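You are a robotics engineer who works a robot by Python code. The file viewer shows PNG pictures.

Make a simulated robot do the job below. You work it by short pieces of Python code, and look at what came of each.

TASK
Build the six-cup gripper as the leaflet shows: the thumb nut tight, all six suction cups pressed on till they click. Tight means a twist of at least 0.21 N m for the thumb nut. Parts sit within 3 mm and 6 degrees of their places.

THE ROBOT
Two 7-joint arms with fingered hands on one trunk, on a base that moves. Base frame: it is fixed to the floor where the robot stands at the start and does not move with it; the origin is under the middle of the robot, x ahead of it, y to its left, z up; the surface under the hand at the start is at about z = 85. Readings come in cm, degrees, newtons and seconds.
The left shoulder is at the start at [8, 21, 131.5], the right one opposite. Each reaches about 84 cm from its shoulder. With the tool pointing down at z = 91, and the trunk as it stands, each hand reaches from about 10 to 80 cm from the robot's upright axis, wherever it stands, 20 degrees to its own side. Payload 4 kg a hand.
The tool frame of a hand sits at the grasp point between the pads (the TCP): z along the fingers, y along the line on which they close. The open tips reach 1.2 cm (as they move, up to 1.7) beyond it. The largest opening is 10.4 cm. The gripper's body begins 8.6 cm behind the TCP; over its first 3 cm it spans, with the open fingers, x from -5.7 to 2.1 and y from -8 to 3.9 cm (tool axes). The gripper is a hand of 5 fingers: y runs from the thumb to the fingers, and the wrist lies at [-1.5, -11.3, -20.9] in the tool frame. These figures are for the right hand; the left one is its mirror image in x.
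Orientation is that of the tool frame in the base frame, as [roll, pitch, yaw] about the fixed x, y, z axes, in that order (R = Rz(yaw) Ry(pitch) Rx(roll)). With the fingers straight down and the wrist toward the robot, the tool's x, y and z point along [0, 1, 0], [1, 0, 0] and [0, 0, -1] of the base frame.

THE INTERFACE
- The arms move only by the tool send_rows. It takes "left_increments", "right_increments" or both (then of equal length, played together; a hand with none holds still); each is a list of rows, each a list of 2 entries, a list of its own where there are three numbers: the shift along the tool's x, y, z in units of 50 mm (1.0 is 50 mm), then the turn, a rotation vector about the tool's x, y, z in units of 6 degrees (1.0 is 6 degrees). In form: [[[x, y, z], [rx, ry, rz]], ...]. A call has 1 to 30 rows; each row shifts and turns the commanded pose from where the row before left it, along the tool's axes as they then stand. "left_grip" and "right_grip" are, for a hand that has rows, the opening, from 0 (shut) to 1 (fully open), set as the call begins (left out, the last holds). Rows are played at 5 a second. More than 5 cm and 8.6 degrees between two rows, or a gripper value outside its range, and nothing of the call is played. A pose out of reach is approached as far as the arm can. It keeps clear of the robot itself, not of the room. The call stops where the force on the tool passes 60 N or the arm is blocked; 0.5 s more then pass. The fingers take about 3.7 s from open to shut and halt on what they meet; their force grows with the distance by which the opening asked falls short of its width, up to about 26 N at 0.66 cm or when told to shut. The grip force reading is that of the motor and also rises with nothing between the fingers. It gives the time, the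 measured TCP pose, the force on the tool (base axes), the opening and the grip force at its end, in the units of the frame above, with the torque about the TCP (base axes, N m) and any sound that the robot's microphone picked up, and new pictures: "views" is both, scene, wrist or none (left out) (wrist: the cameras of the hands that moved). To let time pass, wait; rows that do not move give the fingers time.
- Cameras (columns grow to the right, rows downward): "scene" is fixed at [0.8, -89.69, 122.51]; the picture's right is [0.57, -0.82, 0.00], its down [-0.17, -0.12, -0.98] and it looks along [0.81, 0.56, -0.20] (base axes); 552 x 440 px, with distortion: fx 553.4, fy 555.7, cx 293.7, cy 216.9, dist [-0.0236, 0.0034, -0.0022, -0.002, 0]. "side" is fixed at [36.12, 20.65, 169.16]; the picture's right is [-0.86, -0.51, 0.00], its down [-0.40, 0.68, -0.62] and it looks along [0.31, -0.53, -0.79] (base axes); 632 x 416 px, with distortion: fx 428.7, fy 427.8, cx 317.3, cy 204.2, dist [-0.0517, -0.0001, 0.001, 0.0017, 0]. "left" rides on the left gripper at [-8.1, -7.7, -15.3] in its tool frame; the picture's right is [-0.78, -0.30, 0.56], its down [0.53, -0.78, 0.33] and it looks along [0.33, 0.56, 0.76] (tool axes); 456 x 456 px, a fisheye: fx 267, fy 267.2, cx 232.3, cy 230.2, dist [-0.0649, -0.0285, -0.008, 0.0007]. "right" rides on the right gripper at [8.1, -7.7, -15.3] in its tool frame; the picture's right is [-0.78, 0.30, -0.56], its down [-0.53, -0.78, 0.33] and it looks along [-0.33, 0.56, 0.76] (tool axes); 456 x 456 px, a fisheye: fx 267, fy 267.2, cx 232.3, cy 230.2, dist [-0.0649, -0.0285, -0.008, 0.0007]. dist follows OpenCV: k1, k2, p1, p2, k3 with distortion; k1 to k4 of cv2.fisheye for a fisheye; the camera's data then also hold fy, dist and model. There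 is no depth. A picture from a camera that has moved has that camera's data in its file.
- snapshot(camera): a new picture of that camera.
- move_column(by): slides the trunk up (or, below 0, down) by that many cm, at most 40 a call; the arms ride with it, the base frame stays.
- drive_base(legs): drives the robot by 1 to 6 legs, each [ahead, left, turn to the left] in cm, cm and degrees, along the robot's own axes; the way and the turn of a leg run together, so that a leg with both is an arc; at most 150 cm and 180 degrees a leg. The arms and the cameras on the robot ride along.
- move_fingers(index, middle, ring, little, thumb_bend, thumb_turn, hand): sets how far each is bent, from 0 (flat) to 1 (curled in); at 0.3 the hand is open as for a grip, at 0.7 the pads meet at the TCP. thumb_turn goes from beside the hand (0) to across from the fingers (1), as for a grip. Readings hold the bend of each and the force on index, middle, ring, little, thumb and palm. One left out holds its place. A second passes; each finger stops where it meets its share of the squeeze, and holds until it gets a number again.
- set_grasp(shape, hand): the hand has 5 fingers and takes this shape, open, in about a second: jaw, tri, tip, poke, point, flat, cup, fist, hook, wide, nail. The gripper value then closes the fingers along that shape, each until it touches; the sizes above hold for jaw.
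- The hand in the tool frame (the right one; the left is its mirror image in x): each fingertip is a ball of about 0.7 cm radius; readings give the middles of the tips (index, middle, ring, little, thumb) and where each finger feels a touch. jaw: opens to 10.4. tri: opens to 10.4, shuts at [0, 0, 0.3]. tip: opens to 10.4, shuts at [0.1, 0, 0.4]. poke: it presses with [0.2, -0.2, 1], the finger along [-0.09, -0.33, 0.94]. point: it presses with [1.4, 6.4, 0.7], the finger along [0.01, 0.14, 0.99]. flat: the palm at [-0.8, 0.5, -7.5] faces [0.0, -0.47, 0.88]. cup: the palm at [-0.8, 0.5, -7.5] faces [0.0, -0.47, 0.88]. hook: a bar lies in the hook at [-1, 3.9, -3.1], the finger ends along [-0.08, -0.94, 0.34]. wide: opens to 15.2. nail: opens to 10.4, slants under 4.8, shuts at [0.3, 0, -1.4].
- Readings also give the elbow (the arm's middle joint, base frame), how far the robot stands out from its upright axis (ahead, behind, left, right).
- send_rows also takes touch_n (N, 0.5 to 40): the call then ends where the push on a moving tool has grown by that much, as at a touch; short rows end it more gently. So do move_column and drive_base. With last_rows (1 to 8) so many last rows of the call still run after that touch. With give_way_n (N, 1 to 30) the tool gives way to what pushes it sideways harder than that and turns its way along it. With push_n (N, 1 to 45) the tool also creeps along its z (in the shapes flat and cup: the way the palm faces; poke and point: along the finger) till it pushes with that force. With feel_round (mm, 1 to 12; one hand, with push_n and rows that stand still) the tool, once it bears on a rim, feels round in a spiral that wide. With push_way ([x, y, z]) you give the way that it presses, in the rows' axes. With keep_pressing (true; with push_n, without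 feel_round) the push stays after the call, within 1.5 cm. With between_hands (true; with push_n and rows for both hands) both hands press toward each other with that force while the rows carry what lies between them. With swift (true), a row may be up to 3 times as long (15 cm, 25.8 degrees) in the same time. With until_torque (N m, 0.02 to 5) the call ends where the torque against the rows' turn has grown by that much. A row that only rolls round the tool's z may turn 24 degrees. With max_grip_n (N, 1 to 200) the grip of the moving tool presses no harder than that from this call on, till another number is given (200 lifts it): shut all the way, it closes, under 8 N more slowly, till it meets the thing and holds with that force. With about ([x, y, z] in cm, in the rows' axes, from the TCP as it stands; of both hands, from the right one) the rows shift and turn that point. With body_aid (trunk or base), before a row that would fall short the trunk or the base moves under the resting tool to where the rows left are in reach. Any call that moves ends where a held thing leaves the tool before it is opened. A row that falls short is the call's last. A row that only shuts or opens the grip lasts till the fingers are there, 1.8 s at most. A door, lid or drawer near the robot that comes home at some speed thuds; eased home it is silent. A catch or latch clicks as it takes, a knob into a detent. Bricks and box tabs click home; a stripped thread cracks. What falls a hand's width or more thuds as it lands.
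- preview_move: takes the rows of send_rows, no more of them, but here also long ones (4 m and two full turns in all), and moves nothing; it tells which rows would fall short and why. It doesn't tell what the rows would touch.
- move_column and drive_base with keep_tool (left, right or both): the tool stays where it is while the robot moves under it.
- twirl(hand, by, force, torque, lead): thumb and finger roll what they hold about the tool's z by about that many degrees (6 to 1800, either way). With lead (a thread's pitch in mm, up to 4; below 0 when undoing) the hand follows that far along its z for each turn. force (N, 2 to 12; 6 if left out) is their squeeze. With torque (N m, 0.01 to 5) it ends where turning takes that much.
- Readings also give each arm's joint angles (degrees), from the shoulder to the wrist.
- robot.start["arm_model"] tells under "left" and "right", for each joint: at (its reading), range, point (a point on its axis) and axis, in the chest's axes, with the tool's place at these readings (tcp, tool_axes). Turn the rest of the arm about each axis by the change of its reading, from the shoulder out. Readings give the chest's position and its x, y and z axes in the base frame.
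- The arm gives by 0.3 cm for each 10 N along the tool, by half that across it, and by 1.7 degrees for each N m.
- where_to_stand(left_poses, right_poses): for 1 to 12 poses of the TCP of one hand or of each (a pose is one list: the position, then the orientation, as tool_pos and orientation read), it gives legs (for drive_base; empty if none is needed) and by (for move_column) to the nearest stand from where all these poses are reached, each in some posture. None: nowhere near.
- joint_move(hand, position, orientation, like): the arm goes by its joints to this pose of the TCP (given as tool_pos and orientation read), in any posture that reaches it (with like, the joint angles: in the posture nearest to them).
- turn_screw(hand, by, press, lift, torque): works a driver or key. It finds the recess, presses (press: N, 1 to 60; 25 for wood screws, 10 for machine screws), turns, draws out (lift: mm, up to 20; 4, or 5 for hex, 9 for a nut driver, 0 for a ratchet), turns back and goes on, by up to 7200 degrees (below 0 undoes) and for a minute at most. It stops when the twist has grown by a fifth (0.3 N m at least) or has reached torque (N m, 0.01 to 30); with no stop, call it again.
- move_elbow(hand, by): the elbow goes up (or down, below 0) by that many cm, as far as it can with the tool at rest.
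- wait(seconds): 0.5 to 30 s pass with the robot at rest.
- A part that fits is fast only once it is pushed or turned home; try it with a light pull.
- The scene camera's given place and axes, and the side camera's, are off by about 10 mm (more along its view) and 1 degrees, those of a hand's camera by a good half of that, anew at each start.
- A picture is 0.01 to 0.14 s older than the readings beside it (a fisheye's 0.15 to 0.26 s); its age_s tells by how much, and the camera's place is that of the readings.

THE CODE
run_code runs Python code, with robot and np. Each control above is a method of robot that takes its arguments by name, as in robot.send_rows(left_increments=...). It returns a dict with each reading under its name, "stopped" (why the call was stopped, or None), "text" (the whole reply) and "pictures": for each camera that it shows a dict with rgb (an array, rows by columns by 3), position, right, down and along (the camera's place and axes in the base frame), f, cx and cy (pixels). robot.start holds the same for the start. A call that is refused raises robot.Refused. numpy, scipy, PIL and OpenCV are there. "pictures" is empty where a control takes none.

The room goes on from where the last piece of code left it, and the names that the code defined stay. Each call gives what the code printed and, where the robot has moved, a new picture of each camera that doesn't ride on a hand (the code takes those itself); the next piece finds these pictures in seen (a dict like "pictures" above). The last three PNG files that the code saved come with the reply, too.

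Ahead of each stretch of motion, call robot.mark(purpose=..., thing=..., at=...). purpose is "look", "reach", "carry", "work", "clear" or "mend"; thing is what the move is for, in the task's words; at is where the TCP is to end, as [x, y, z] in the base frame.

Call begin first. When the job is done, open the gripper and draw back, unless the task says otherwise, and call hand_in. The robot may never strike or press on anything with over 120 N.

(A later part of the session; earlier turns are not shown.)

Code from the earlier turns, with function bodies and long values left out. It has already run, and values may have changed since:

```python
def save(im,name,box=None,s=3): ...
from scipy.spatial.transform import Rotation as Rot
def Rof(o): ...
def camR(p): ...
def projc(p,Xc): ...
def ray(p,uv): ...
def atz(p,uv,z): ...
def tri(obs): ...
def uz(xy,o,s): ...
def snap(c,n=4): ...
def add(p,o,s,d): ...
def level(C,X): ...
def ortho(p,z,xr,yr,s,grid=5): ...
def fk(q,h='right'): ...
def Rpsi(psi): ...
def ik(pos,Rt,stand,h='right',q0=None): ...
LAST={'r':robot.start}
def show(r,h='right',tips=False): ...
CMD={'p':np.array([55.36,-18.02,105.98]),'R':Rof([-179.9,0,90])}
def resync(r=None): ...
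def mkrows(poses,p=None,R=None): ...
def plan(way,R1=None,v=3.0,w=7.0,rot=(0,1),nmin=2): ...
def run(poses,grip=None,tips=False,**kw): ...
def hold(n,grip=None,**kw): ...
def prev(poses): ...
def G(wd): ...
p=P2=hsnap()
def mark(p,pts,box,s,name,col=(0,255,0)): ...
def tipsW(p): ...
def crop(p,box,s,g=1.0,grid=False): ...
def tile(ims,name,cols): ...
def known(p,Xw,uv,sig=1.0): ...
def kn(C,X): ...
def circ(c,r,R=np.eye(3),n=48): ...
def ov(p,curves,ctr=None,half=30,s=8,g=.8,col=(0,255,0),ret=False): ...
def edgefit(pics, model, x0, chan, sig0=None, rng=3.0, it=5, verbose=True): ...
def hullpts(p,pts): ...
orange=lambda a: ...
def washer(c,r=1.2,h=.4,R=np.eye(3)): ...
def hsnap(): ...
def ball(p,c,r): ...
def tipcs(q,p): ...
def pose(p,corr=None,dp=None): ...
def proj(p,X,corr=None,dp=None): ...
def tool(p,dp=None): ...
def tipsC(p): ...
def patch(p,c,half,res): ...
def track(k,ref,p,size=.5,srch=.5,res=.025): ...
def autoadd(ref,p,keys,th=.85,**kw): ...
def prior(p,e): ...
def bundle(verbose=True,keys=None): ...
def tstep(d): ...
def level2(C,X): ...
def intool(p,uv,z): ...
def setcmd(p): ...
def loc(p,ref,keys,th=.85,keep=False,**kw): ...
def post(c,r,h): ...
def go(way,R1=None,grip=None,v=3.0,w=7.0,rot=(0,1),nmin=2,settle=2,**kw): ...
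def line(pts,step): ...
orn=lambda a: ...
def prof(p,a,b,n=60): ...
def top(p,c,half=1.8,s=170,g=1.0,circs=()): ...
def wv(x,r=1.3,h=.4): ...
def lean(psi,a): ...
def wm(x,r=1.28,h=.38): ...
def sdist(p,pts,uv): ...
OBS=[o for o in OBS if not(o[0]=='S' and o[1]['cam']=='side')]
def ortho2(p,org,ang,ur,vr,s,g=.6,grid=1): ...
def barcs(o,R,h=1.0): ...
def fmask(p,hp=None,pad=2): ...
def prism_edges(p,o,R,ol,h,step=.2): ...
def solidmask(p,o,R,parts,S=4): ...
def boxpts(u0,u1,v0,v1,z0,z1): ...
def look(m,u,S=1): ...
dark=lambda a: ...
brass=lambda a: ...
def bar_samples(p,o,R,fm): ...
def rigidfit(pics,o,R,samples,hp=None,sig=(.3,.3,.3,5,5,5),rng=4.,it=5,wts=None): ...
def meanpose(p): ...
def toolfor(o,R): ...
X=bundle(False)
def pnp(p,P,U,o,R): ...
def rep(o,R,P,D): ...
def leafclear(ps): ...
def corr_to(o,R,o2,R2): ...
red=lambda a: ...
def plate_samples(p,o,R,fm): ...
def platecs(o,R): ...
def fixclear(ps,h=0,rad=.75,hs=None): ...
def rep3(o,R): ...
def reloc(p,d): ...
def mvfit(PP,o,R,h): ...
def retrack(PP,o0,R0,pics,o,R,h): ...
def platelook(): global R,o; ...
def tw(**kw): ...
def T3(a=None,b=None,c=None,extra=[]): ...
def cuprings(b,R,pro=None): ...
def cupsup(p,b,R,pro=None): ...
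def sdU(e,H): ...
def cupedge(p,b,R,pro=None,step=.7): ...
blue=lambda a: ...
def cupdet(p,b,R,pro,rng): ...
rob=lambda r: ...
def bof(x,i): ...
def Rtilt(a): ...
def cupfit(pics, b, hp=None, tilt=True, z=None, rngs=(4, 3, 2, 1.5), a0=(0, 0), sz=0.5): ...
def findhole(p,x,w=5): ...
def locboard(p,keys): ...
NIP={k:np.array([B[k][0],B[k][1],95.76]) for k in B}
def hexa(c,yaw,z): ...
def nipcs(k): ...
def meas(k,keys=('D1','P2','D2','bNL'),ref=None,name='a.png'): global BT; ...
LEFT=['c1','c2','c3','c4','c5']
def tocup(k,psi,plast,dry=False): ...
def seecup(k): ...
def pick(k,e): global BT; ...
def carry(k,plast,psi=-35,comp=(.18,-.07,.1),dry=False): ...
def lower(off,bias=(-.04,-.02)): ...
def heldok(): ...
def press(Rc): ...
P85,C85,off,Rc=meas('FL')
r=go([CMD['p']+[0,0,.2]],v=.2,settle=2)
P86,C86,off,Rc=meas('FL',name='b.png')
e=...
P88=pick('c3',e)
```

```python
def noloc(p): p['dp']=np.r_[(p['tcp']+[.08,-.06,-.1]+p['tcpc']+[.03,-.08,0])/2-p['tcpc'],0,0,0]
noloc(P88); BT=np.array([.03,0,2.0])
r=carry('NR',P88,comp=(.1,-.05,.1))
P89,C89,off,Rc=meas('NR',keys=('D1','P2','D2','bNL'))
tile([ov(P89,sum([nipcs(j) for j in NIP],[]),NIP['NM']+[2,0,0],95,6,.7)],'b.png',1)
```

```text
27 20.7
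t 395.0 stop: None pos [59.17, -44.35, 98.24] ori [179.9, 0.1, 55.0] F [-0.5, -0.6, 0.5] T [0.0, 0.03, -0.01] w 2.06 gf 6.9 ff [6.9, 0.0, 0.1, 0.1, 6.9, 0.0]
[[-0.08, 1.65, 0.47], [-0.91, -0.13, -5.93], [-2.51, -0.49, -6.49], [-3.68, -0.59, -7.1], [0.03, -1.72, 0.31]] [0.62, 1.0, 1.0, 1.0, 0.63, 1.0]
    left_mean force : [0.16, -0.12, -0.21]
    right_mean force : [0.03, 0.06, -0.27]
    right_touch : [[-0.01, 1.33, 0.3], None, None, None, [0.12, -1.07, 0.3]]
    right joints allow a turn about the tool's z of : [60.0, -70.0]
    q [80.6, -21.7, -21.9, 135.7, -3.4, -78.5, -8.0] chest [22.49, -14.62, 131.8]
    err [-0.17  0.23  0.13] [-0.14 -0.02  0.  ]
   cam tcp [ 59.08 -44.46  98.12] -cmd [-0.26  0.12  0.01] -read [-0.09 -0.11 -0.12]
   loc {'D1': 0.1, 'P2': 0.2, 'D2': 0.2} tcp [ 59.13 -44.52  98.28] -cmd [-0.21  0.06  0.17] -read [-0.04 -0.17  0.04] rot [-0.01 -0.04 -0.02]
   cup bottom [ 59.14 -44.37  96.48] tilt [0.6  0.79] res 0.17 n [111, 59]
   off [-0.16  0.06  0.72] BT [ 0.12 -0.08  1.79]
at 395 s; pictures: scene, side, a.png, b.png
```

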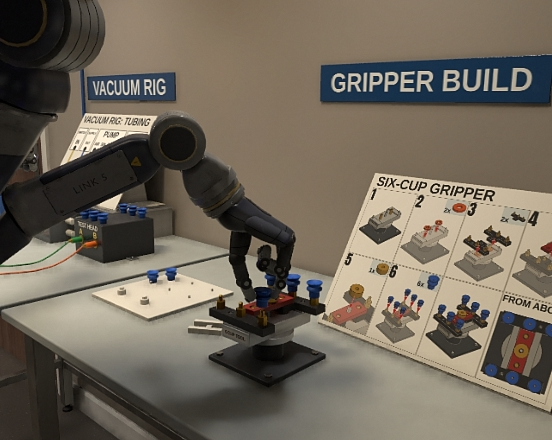

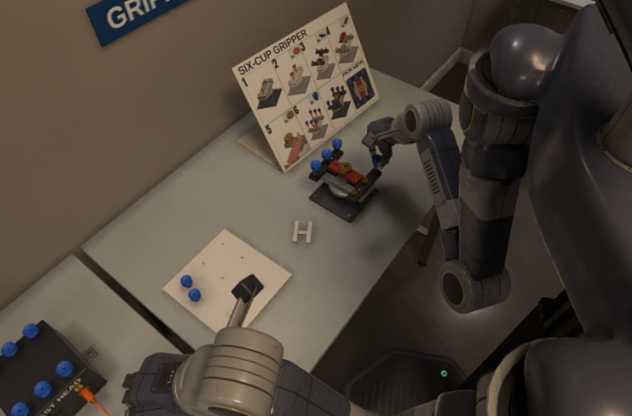

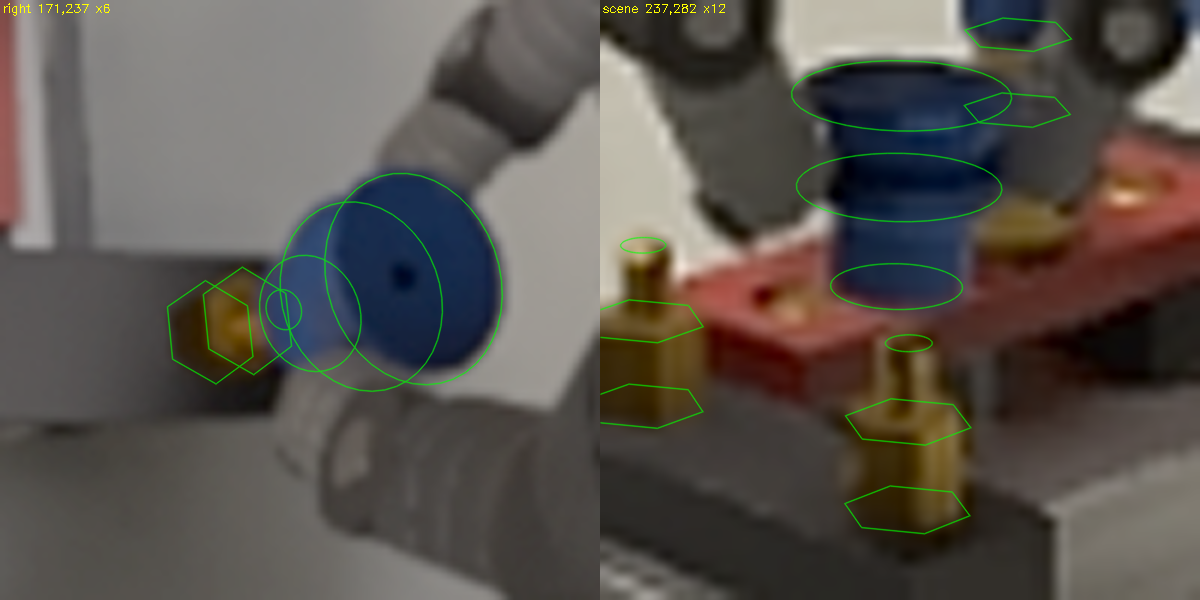

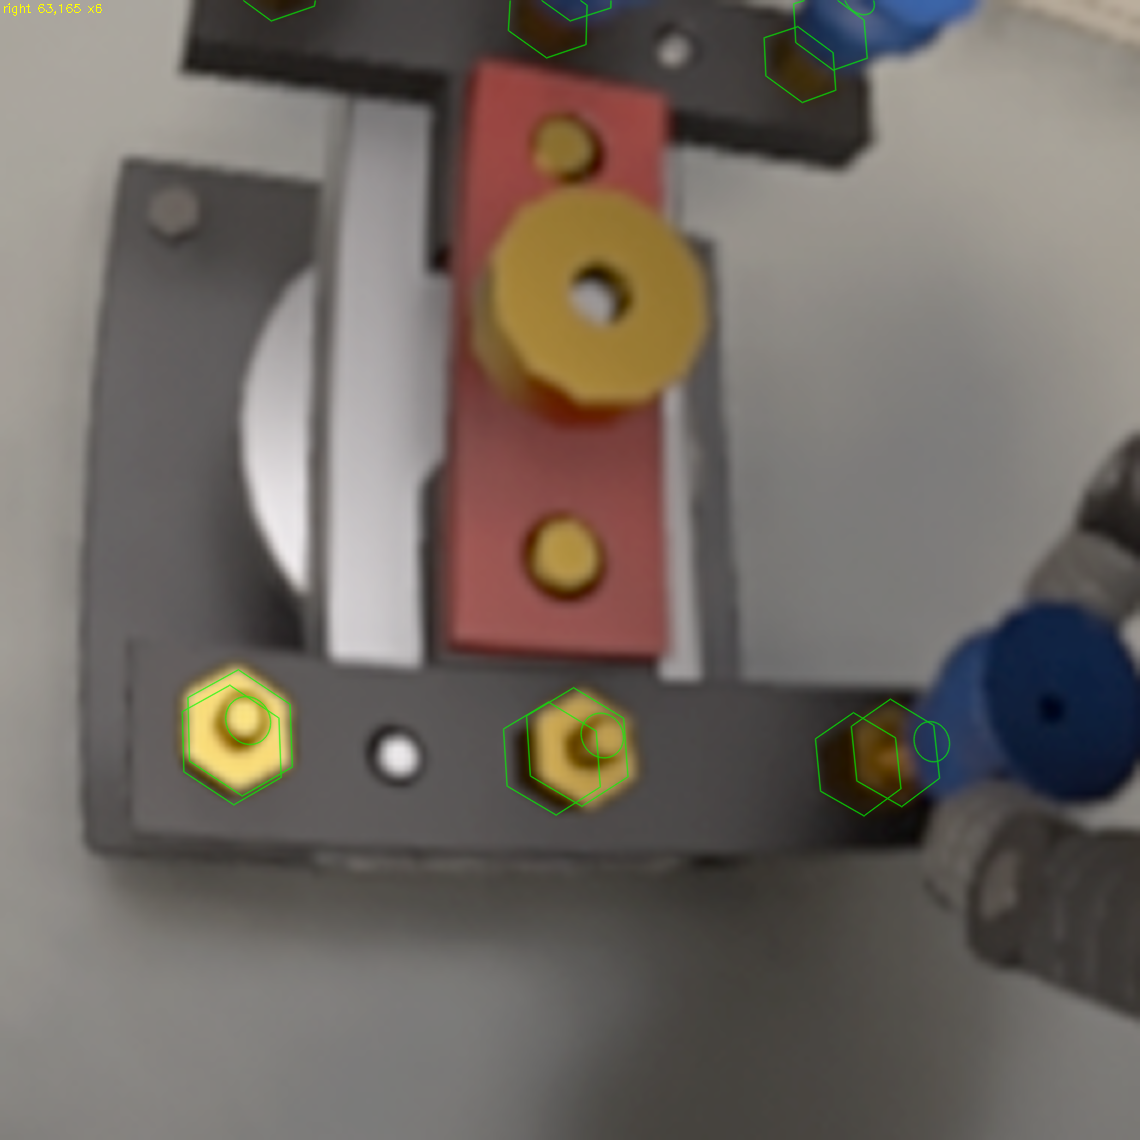

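```python
NIP['NL'][:2]=(60.41,-35.57); NIP['NM'][:2]=(59.86,-39.98)
for k,v in dict(P1=(566,555),P2=(563,149),D1=(398,757),D2=(674,48),bFL=(175,212),FL=(122,157)).items():
    uv=uz(v,(63,165),6); OBS.append((k,P89,uv)); print(k,uv-proj(P89,X[k])[0])
r=lower(off,bias=(-.02,.02))
KN=('P1','P2','D1','D2','bFL','FL')
P90,C90,off,Rc=meas('NR',KN,P89)
```

```text
P1 [-0.01  0.  ]
P2 [0.3  0.49]
D1 [-0.16  0.04]
D2 [-0.36 -0.08]
bFL [-0.28  0.07]
FL [ 0.05 -1.07]
t 396.9 stop: stopped in row 7 (right hand): the force on the tool changed by as much as was asked; the commanded pose now lies on the row's line, as far along as the tool got pos [59.25, -44.54, 97.55] ori [179.9, 0.1, 55.0] F [0.1, 0.1, -0.2] T [0.04, 0.01, -0.03] w 2.09 gf 6.9 ff [7.0, 0.0, 0.0, 0.0, 7.1, 0.0]
[[-0.08, 1.65, 0.47], [-0.91, -0.13, -5.93], [-2.51, -0.49, -6.49], [-3.68, -0.59, -7.1], [0.03, -1.72, 0.31]] [0.62, 1.0, 1.0, 1.0, 0.63, 1.0]
    right_touch : [[-0.02, 1.28, 0.3], None, None, None, [0.08, -1.11, 0.29]]
    right joints allow a turn about the tool's z of : [60.0, -70.0]
    stopped in row 7 (right hand) : the force on the tool changed by as much as was asked; the commanded pose now lies on the row's line, as far along as the tool got
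    q [80.4, -22.2, -21.5, 134.5, -3.3, -76.7, -8.2] chest [22.49, -14.62, 131.79]
    err [-0.2   0.07  1.19] [-0.14 -0.02  0.  ]
   cam tcp [ 59.38 -44.44  97.53] -cmd [ 0.13  0.1  -0.02] -read [ 0.13  0.1  -0.02]
   loc {'P1': 0.1, 'P2': 0.1, 'D1': 0.2, 'D2': 0.2, 'bFL': 0.1, 'FL': 0.2} tcp [ 59.32 -44.6   97.6 ] -cmd [ 0.07 -0.06  0.05] -read [ 0.07 -0.06  0.05] rot [-0.   -0.03 -0.04]
   cup bottom [ 59.34 -44.45  95.8 ] tilt [4.2  5.03] res 0.23 n [118, 64]
   off [ 0.03 -0.01  0.04] BT [ 0.13 -0.07  1.81]
at 397 s; pictures: scene, side, a.png
```

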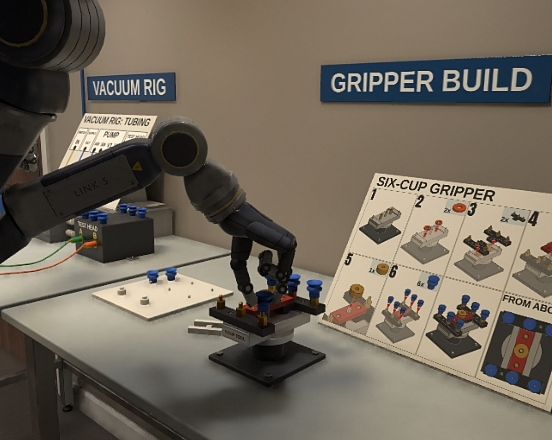

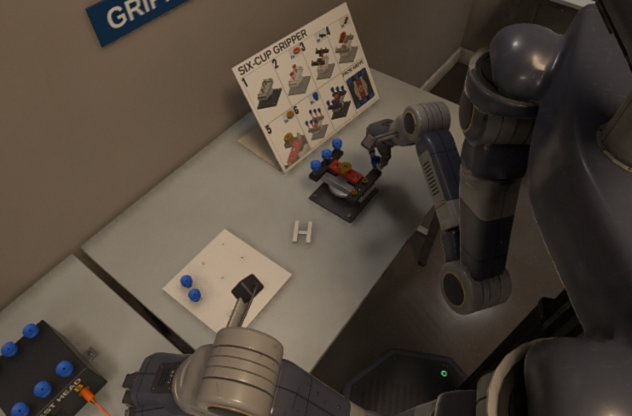

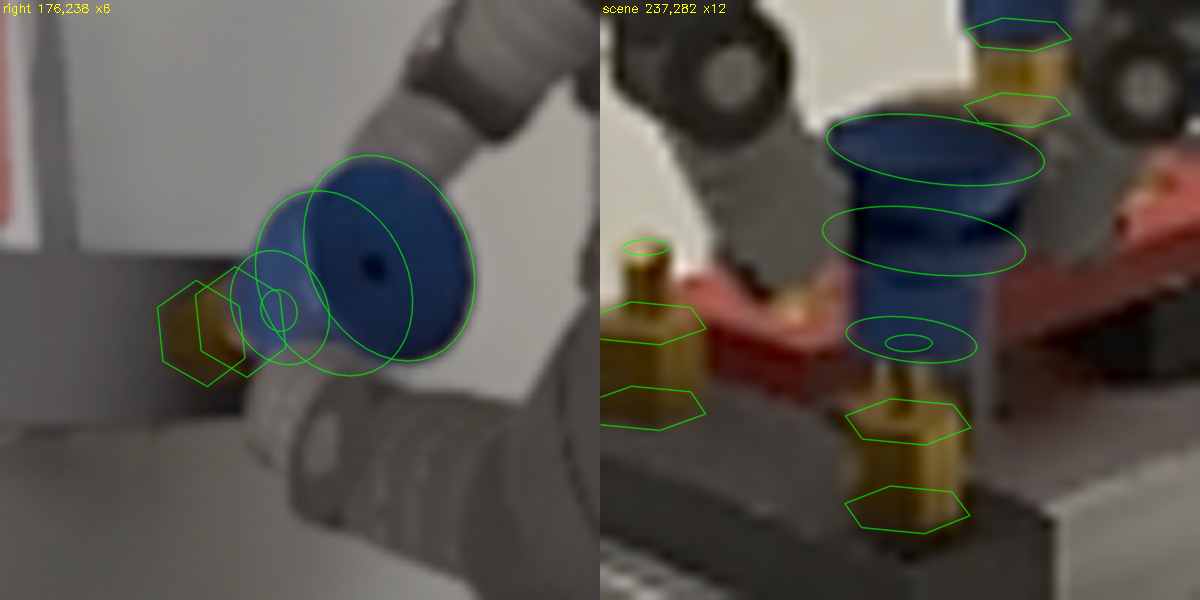

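```python
dR=Rtilt((-3.0,-3.8)); foot=CMD['p']+CMD['R']@BT; R1=dR@CMD['R']
robot.mark(purpose='mend',thing='suction cup',at=(CMD['p']-[0,0,.75]).tolist())
r=go([foot+[-.04,.06,.1]-R1@BT],R1,w=2.5,settle=3)
P91,C91,off,Rc=meas('NR',KN,P89)
tile([ov(P91,[NIP['NR'][None]],NIP['NR']+[0,0,.5],40,8,.6),ov(C91,[NIP['NR'][None]],NIP['NR']+[0,0,.5],20,16,.6)],'b.png',2)
```

```text
t 398.0 stop: None pos [59.11, -44.45, 97.7] ori [175.1, 0.5, 54.8] F [-0.8, 0.6, -0.7] T [0.0, 0.02, 0.0] w 2.09 gf 6.8 ff [7.0, 0.1, 0.0, 0.0, 7.1, 0.0]
    left_mean force : [-0.33, -0.28, -0.06]
    right_mean force : [0.15, 0.16, 0.29]
    right_touch : [[-0.07, 1.24, 0.33], None, None, None, [0.13, -1.08, 0.33]]
    right joints allow a turn about the tool's z of : [70.0, -70.0]
    q [79.3, -29.0, -19.2, 136.0, -2.6, -66.8, -10.6] chest [22.5, -14.63, 131.8]
    err [ 0.02 -0.06  0.05] [-0.08  0.1  -0.18]
   cam tcp [ 59.17 -44.42  97.59] -cmd [ 0.08 -0.03 -0.06] -read [ 0.06  0.03 -0.11]
   loc {'P1': 0.1, 'P2': 0.2, 'D1': 0.1, 'D2': 0.3, 'bFL': 0.2, 'FL': 0.0} tcp [ 59.11 -44.4   97.73] -cmd [ 0.02 -0.01  0.08] -read [-0.    0.05  0.03] rot [ 0.01 -0.04 -0.02]
   cup bottom [ 59.25 -44.34  95.95] tilt [0.15 2.16] res 0.19 n [123, 66]
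   off [-0.05  0.09  0.19] BT [ 0.14 -0.07  1.78]
at 398 s; pictures: scene, side, a.png, b.png
```

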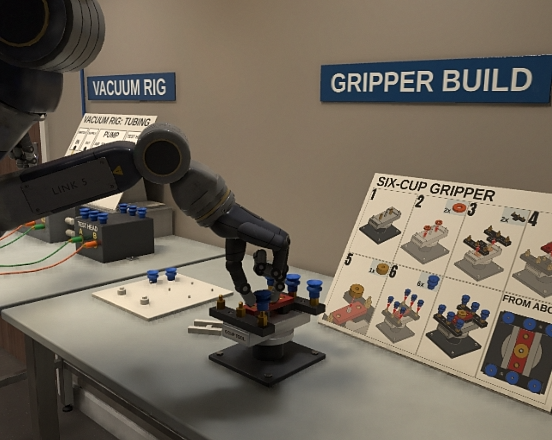

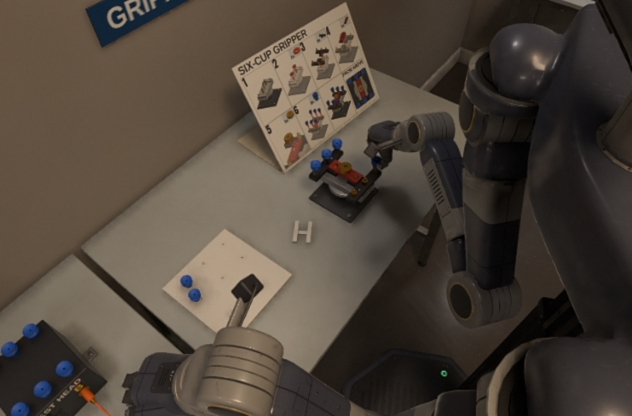

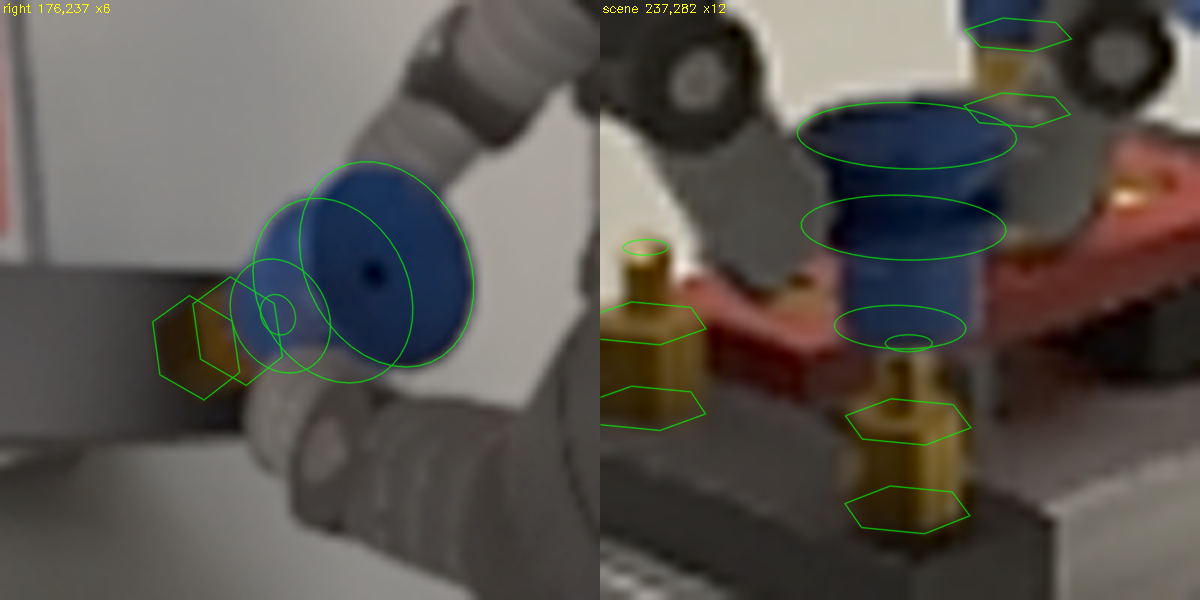

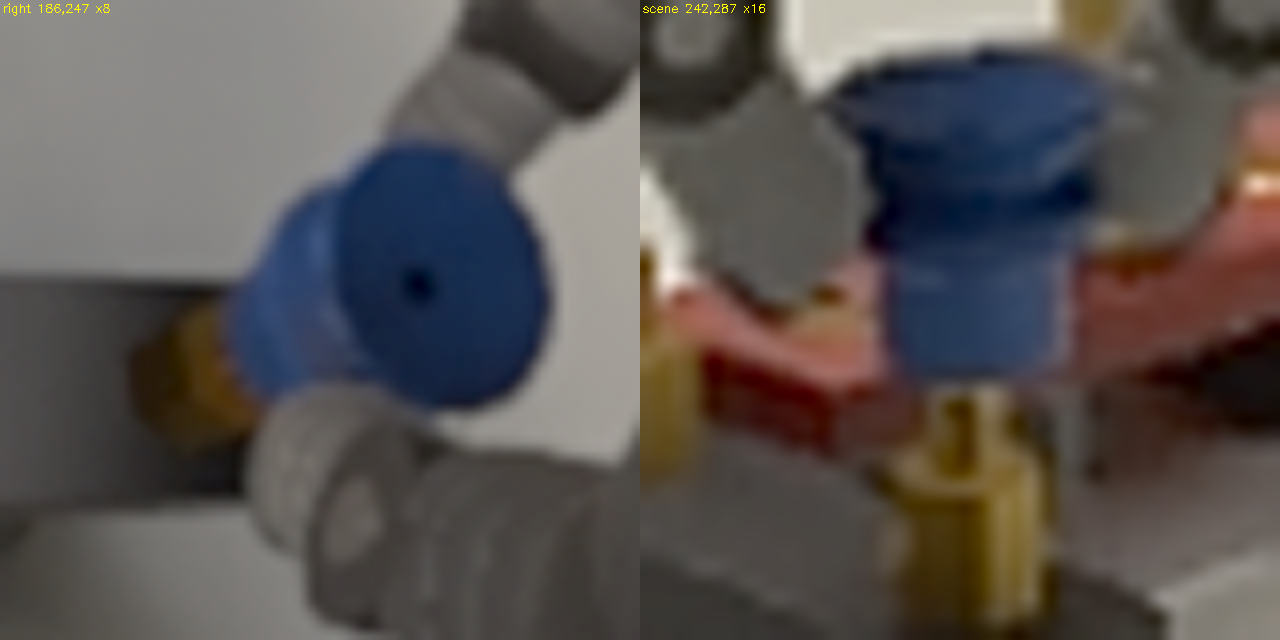

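```python
p0=CMD['p']+[-.03,-.03,0]
r=run([(p0+[0,0,-.1*i],CMD['R']) for i in range(1,14)],touch_n=2.5,tips=True)
P92,C92,off,Rc=meas('NR',KN,P89)
```

```text
t 400.9 stop: stopped in row 12 (right hand): the force on the tool changed by as much as was asked; the commanded pose now lies on the row's line, as far along as the tool got pos [59.07, -44.42, 96.8] ori [175.1, 0.5, 54.8] F [0.4, 0.7, 2.3] T [0.03, 0.02, -0.02] w 2.1 gf 7.0 ff [7.2, 0.0, 0.0, 0.0, 7.2, 0.1]
[[-0.08, 1.65, 0.47], [-0.91, -0.13, -5.93], [-2.51, -0.49, -6.49], [-3.68, -0.59, -7.1], [0.1, -1.7, 0.29]] [0.62, 1.0, 1.0, 1.0, 0.63, 1.0]
    right_touch : [[0.12, 1.31, 0.3], None, None, None, [0.09, -1.06, 0.32]]
    right joints allow a turn about the tool's z of : [70.0, -80.0]
    stopped in row 12 (right hand) : the force on the tool changed by as much as was asked; the commanded pose now lies on the row's line, as far along as the tool got
    q [79.0, -29.8, -18.3, 134.5, -2.0, -64.5, -11.2] chest [22.46, -14.59, 131.8]
    err [ 0.01 -0.    0.45] [-0.08  0.1  -0.18]
   cam tcp [ 59.15 -44.52  96.66] -cmd [ 0.08 -0.1  -0.14] -read [ 0.08 -0.1  -0.14]
   loc {'P1': 0.3, 'P2': 0.3, 'D1': 0.2, 'D2': 0.1, 'bFL': 0.5, 'FL': 0.2} tcp [ 59.16 -44.5   96.82] -cmd [ 0.09 -0.08  0.02] -read [ 0.09 -0.08  0.02] rot [ 0.02 -0.02 -0.03]
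   cup bottom [ 59.25 -44.37  95.06] tilt [1.88 3.06] res 0.21 n [118, 69]
   off [-0.05  0.07 -0.7 ] BT [ 0.17 -0.14  1.76]
at 401 s; pictures: scene, side, a.png
```

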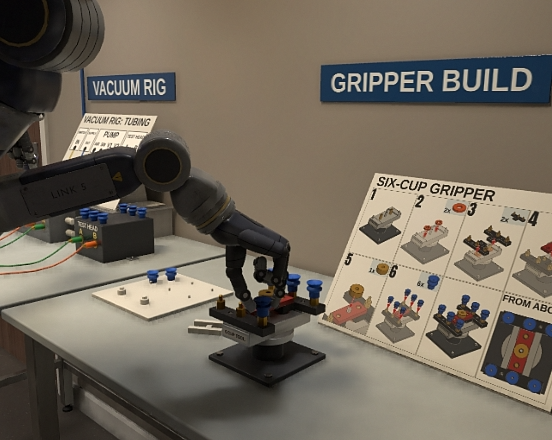

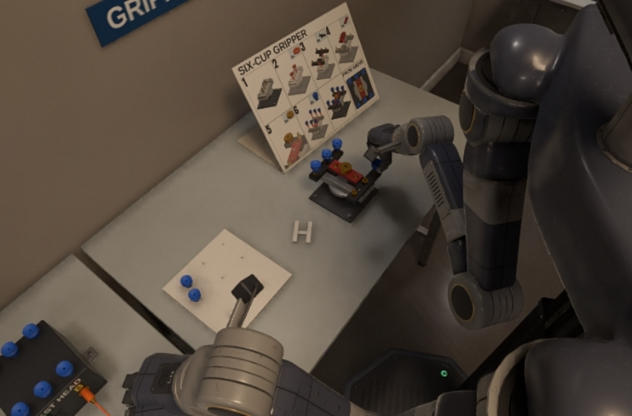

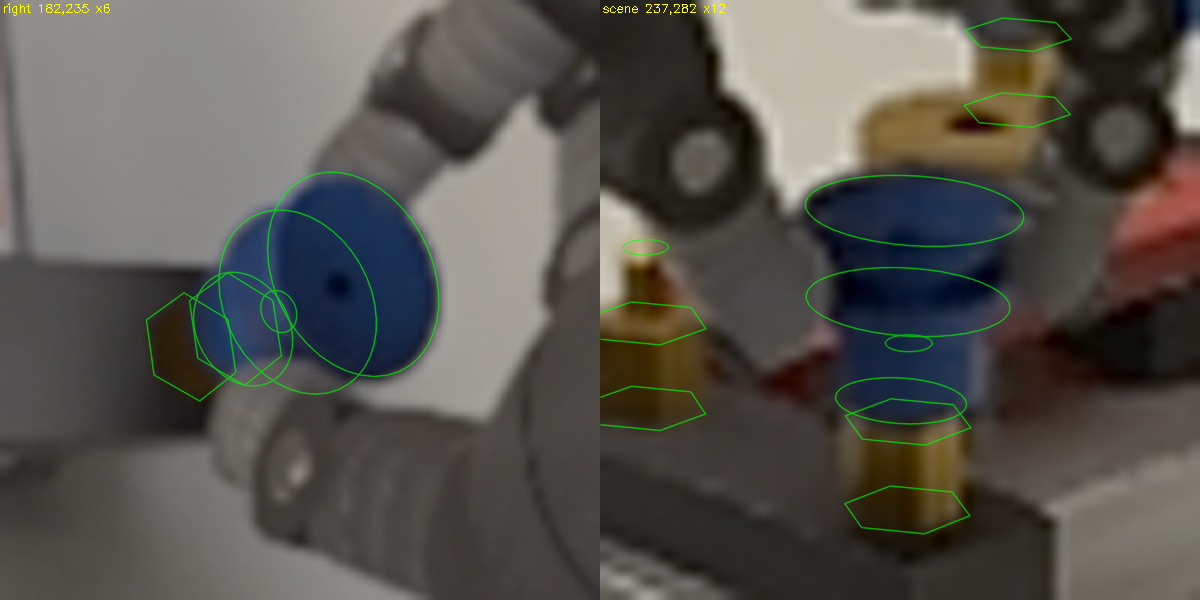

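```python
def press(Rc):
    p0=CMD['p'].copy(); s=-Rc[:,2]*.6; s[2]=0
    robot.mark(purpose='work',thing='suction cup',at=(p0-[0,0,.2]).tolist())
    r=run([(p0+s*min(1,(i+1)/3)+[0,0,-.09*i],CMD['R']) for i in range(0,10)],0,max_grip_n=17,touch_n=17,tips=True)
    if 'snap' not in str(r.get('heard','')): print('NO CLICK'); return r
    q=CMD['p'].copy(); q[2]=p0[2]+.1
    return go([q],grip=0,v=.3,settle=2,max_grip_n=8)
r=press(Rc)
P93,C93,off,Rc=meas('NR',KN,P89)
```

```text
t 403.1 stop: None pos [58.97, -44.43, 96.63] ori [174.7, 0.5, 54.9] F [-0.8, 0.5, 11.7] T [0.04, 0.03, 0.0] w 1.85 gf 17.2 ff [17.3, 0.0, 0.0, 0.0, 18.3, 0.0]
[[-0.08, 1.65, 0.47], [-0.91, -0.13, -5.93], [-2.51, -0.49, -6.49], [-3.68, -0.59, -7.1], [0.08, -1.6, 0.37]] [0.62, 1.0, 1.0, 1.0, 0.63, 1.0]
    right_touch : [[0.02, 1.35, 0.26], None, None, None, [0.06, -1.15, 0.36]]
    right joints allow a turn about the tool's z of : [70.0, -80.0]
    heard : snap
    q [78.7, -30.4, -17.9, 134.0, -1.8, -63.0, -11.4] chest [22.26, -14.33, 131.66]
    err [-0.07 -0.03  0.64] [-0.23 -0.33  0.1 ]
t 404.4 stop: None pos [59.05, -44.5, 96.72] ori [175.2, 0.4, 54.9] F [3.0, 1.5, -2.1] T [0.03, 0.0, 0.0] w 1.79 gf 8.2 ff [8.8, 0.0, 0.0, 0.0, 7.3, 0.1]
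    left_mean force : [0.26, -0.55, 0.02]
    right_mean force : [1.72, 0.85, -1.72]
    right_touch : [[-0.02, 1.25, 0.37], None, None, None, [0.06, -1.1, 0.29]]
    right joints allow a turn about the tool's z of : [70.0, -80.0]
    q [78.7, -29.9, -17.7, 134.6, -1.6, -64.5, -11.3] chest [22.51, -14.43, 131.73]
    err [ 0.01 -0.1  -0.18] [0.14 0.02 0.1 ]
   cam tcp [ 59.14 -44.52  96.62] -cmd [ 0.1  -0.12 -0.28] -read [ 0.09 -0.02 -0.1 ]
   loc {'P1': 0.3, 'P2': 0.2, 'D1': 0.1, 'D2': 0.1, 'bFL': 0.3, 'FL': 0.1} tcp [ 59.13 -44.47  96.77] -cmd [ 0.09 -0.07 -0.13] -read [0.08 0.03 0.05] rot [ 0.04 -0.03  0.02]
   cup bottom [ 59.27 -44.35  94.95] tilt [-0.22  0.14] res 0.22 n [114, 57]
   off [-0.04  0.09 -0.81] BT [ 0.19 -0.11  1.82]
at 404 s; pictures: scene, side, a.png
```

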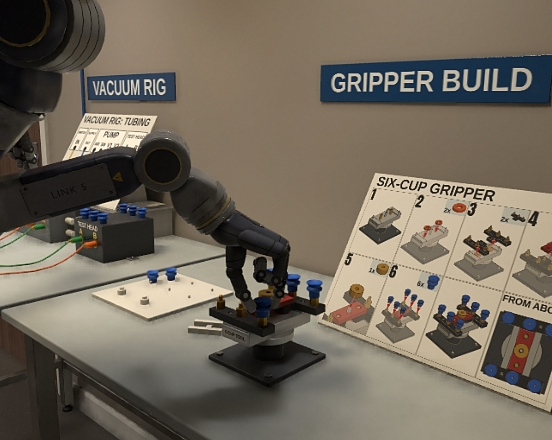

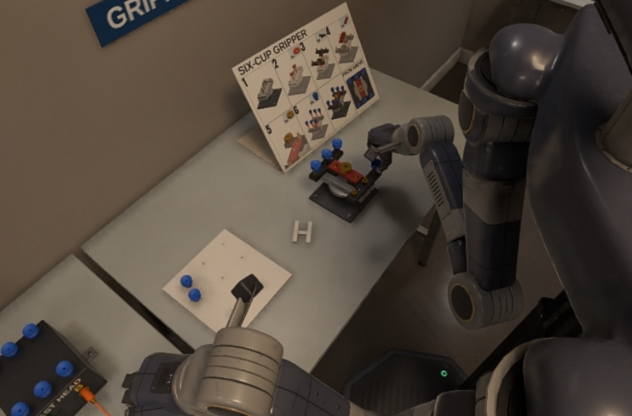

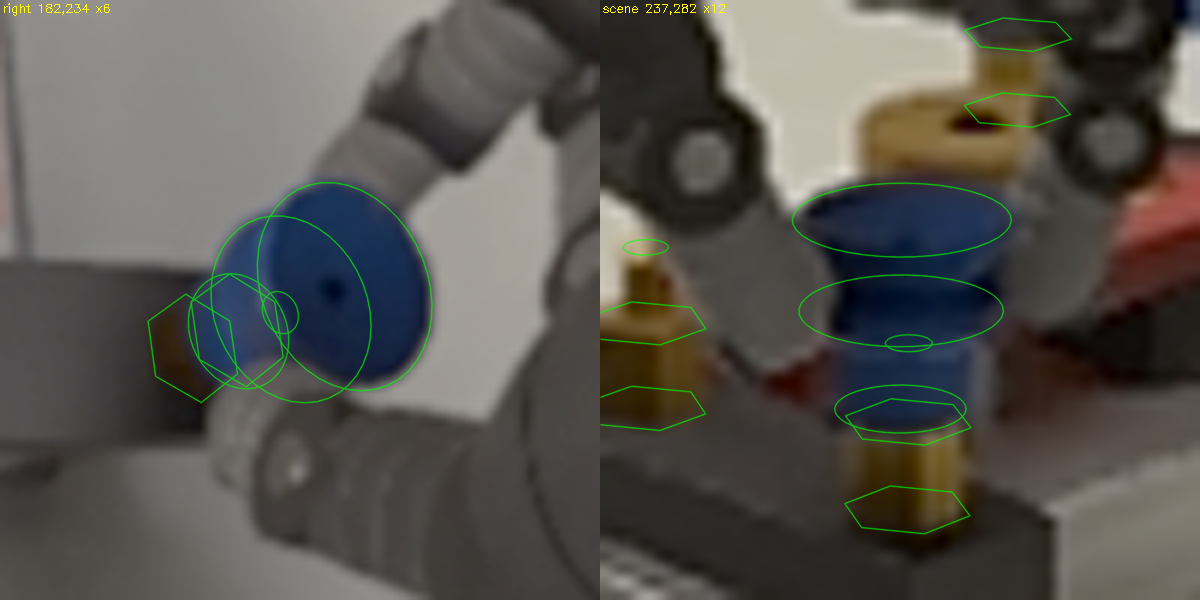

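```python
tocup('c2',25,P93,dry=True)
def locboard(p,keys):
    noloc(p); m=fmask(p,p,pad=3); d={}
    for k in keys:
        u=np.round(proj(p,X[k])[0]).astype(int)
        if 12<min(u) and max(u)<444 and not m[u[1],u[0]] and blue(p['rgb'][u[1]-3:u[1]+4,u[0]-3:u[0]+4].astype(float)).min()>10: d[k]=findhole(p,X[k],6)
    for k in ['BA','BB','BD']:
        try:
            uv,sc=track(k,P2,p,size=.7)
            if sc>.9 and np.linalg.norm(uv-proj(p,X[k])[0])<3.5: d[k]=uv
        except Exception: pass
    if d: reloc(p,d)
    return d
```

```text
24 20.3 [0.7 0.9 1.3 0.8 0.8 0.3 0.4 2.3]
every row is in reach
right fingertips at the last pose, as now bent (base frame): [[80.6, 1.8, 89.3], [79.2, 0.1, 95.6], [79.7, -1.4, 96.2], [80.1, -2.6, 96.8], [77.6, 0.4, 89.4]]
at 404 s; pictures: scene, side
```

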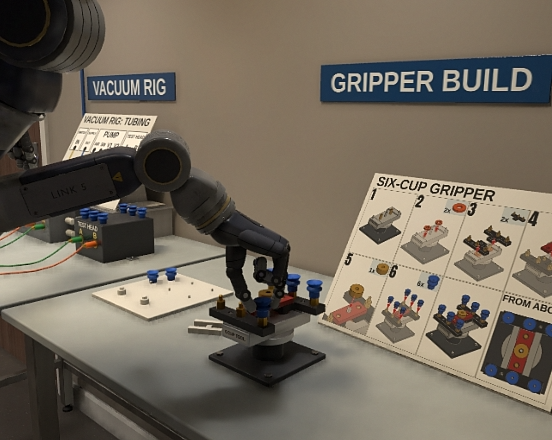

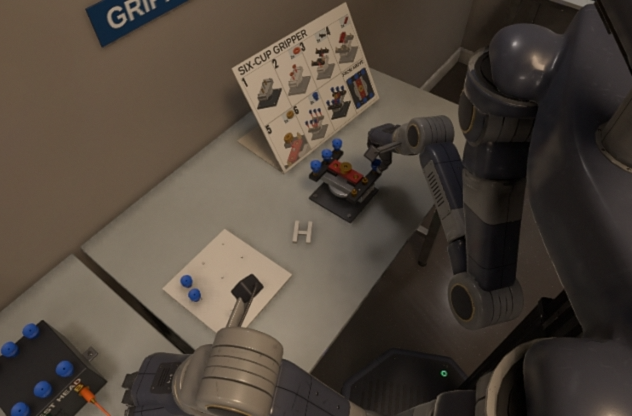

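```python
GT=np.array([.1,.02,0])
P94,e=tocup('c2',25,P93); print(LAST['r']['right_elbow'])
```

```text
24 20.2 [0.8 1.  1.4 0.8 0.7 0.4 0.3 2.2]
t 405.9 stop: None pos [59.1, -44.5, 96.88] ori [175.1, 0.5, 54.9] F [-0.9, -0.4, 0.6] T [0.03, -0.02, -0.02] w 3.48 gf 0.0 ff [0.1, 0.1, 0.0, 0.0, 0.0, 0.0]
    left_mean force : [-0.08, 0.07, -0.09]
    right_mean force : [0.72, 0.43, -0.55]
    right joints allow a turn about the tool's z of : [70.0, -80.0]
    q [78.7, -29.9, -17.7, 134.7, -1.6, -64.6, -11.3] chest [22.49, -14.53, 131.77]
    err [-0.03 -0.03  0.11] [-0.   0.   0.1]
t 411.5 stop: None pos [78.88, 1.05, 89.87] ori [-179.9, 0.0, 115.1] F [-0.6, -1.0, 0.2] T [0.04, 0.03, -0.02] w 3.48 gf 0.0 ff [0.0, 0.0, 0.0, 0.1, 0.0, 0.1]
    left_mean force : [0.65, -0.23, -0.22]
    right_mean force : [0.11, 0.23, -0.3]
    right joints allow a turn about the tool's z of : [90.0, -100.0]
    q [16.4, 40.9, -64.1, 71.1, 11.9, -62.5, 42.6] chest [22.46, -14.48, 131.78]
    err [-0.18  0.07  0.32] [-0.04  0.09  0.1 ]
   cam tcp [78.94  1.22 89.72] -cmd [-0.11  0.24  0.17] -read [ 0.06  0.17 -0.15]
   loc {'c2': 0.2, 'BA': 0.2} tcp [79.11  1.06 89.71] -cmd [0.05 0.08 0.16] [ 0.01 -0.02 -0.14]
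   cup bottom [79.23  1.06 85.76] tilt [ 0. -0.] res 0.16 n [197]
   grasp error (tool) [-0.11  0.05  1.89]
[56.23, -32.22, 108.47]
at 412 s; pictures: scene, side, a.png
```

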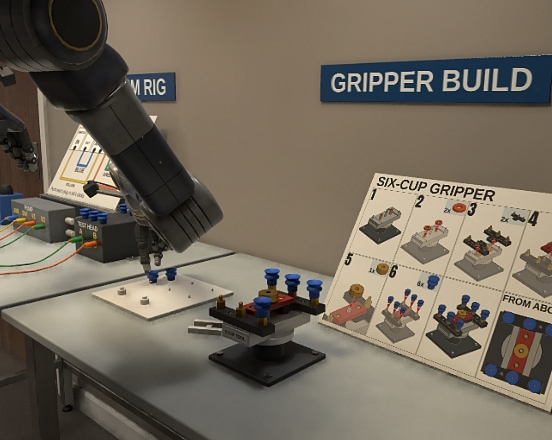

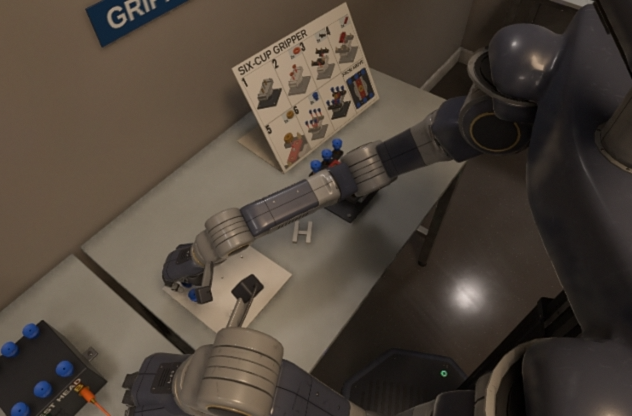

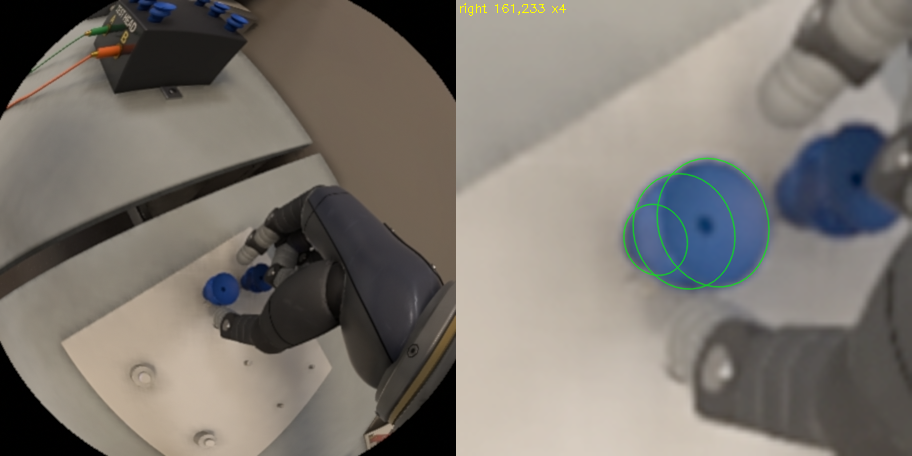

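```python
def pick(k,e):
    global BT,AT
    g=tstep(e*[.7,.7,1])
    go([g+[0,0,1.0],g],v=.8,settle=0)
    r=hold(7,0,max_grip_n=7,tips=True); print(r['right_elbow'])
    LEFT.remove(k); p=hsnap(); c=snap('scene',8); locboard(p,LEFT); t,R=tool(p)
    b,Rc=cupfit([p],[X[k][0],X[k][1],85.78],sz=.02); BT=R.T@(b-t); AT=R.T@Rc[:,2]; print('BT',BT,'AT',AT)
    tile([ov(p,cuprings(b,Rc)[::2],None,50,6,.6),ov(c,[b[None]],b+[0,0,1],25,12,.6)],'a.png',2)
    return p
def carry(k,plast,psi=-35,comp=(.18,-.07,.1),dry=False):
    if not dry: setcmd(plast)
    p0=CMD['p'].copy(); R1=Rpsi(psi); w=np.cross(R1@AT,[0,0,1])
    if np.linalg.norm(w)>.03: R1=Rot.from_rotvec(w*.85).as_matrix()@R1
    hv=NIP[k]+[0,0,.35]-R1@(BT+[.08,0,-.1])+comp
    d=hv-p0; d[2]=0; L=np.linalg.norm(d); d/=L; s1=max(3.5,(hv[1]+33)/d[1])
    way=[p0+[0,0,1.5],p0+d*.6+[0,0,4],[*(p0+d*(L-s1)/2)[:2],97.5],[*(hv-d*s1)[:2],99.4],[*(hv-d*1.0)[:2],99.0],hv]
    ps=[(p0+[0,0,.25],CMD['R'])]+plan(way,R1,v=3.2,rot=(.2,.85)); print(len(ps),leafclear(ps).min())
    if dry: prev(ps); return
    robot.mark(purpose='carry',thing='suction cup',at=(hv-[0,0,1.2]).tolist())
    return run((ps+[ps[-1]]*3)[:30],tips=True)
P95=pick('c2',e)
if heldok():
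    r=carry('NM',P95,comp=(.14,0,0))
    P96,C96,off,Rc=meas('NM',KN,P89,name='b.png')
    tile([ov(P96,[NIP['NM'][None]],NIP['NM']+[0,0,.5],40,8,.6),ov(C96,[NIP['NM'][None]],NIP['NM']+[0,0,.5],20,16,.6)],'c.png',2)
```

```text
t 412.4 stop: None pos [79.02, 1.0, 88.04] ori [-179.9, 0.1, 115.1] F [-0.8, 0.8, -0.6] T [-0.01, -0.01, -0.01] w 3.48 gf 0.1 ff [0.0, 0.1, 0.0, 0.1, 0.0, 0.0]
    right joints allow a turn about the tool's z of : [90.0, -100.0]
    q [15.8, 39.8, -64.1, 68.2, 10.9, -59.3, 42.9] chest [22.47, -14.48, 131.78]
    err [-0.1   0.07  0.38] [-0.13  0.05  0.1 ]
t 414.8 stop: None pos [78.95, 0.95, 87.92] ori [-179.9, 0.0, 115.1] F [0.9, -0.1, -0.3] T [0.0, 0.0, 0.02] w 1.65 gf 7.3 ff [7.2, 0.0, 0.0, 0.1, 6.3, 0.1]
[[0.08, 1.47, 0.54], [-0.78, -0.27, -5.79], [-2.57, -0.52, -6.55], [-3.63, -0.51, -7.04], [0.1, -1.92, 0.32]] [0.63, 1.0, 1.0, 1.0, 0.62, 1.0]
    left_mean force : [0.07, -0.22, 0.1]
    right_mean force : [0.59, 0.21, 0.06]
    right_touch : [[0.14, 1.0, 0.49], None, None, None, [0.02, -1.34, 0.35]]
    right joints allow a turn about the tool's z of : [90.0, -100.0]
    q [16.0, 39.6, -64.2, 68.3, 10.7, -59.3, 42.9] chest [22.48, -14.47, 131.78]
    err [-0.17  0.02  0.26] [-0.04  0.09  0.1 ]
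[55.54, -32.12, 108.19]
   cam tcp [78.92  1.14 87.78] -cmd [-0.19  0.21  0.11] -read [-0.03  0.19 -0.14]
   cup bottom [78.95  1.12 85.8 ] tilt [ 1.45 -0.6 ] res 0.09 n [117]
BT [0.15 0.02 2.  ] AT [-0.02 -0.02 -1.  ]
26 20.4
t 420.7 stop: None pos [60.05, -40.27, 97.95] ori [-179.8, -0.1, 55.0] F [0.4, -0.1, -0.1] T [0.01, 0.03, 0.02] w 1.62 gf 7.4 ff [6.7, 0.0, 0.0, 0.1, 6.6, 0.0]
[[0.07, 1.48, 0.43], [-0.78, -0.22, -5.87], [-2.55, -0.47, -6.55], [-3.63, -0.51, -7.04], [0.22, -1.97, 0.28]] [0.63, 1.0, 1.0, 1.0, 0.62, 1.0]
    left_mean force : [0.06, -0.12, 0.31]
    right_mean force : [-0.18, -0.15, -0.38]
    right_touch : [[0.07, 1.01, 0.46], None, None, None, [0.18, -1.41, 0.31]]
    right joints allow a turn about the tool's z of : [60.0, -70.0]
    q [75.7, -27.7, -29.7, 136.8, -14.7, -74.7, 0.8] chest [22.37, -14.6, 131.86]
    err [ 0.2  -0.11 -0.06] [0.2  0.11 0.  ]
   cam tcp [ 59.94 -40.38  97.78] -cmd [ 0.1  -0.22 -0.23] -read [-0.11 -0.11 -0.17]
   loc {'P1': 0.2, 'P2': 0.2, 'D1': 0.1, 'D2': 0.2, 'bFL': 0.3, 'FL': 0.4} tcp [ 59.87 -40.15  98.  ] -cmd [ 0.02  0.01 -0.02] -read [-0.18  0.12  0.05] rot [ 0.   -0.06  0.01]
   cup bottom [ 59.98 -39.89  96.04] tilt [ 0.07 -1.46] res 0.17 n [113, 69]
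   off [0.12 0.09 0.28] BT [ 0.27 -0.06  1.95]
at 421 s; pictures: scene, side, a.png, b.png, c.png
```

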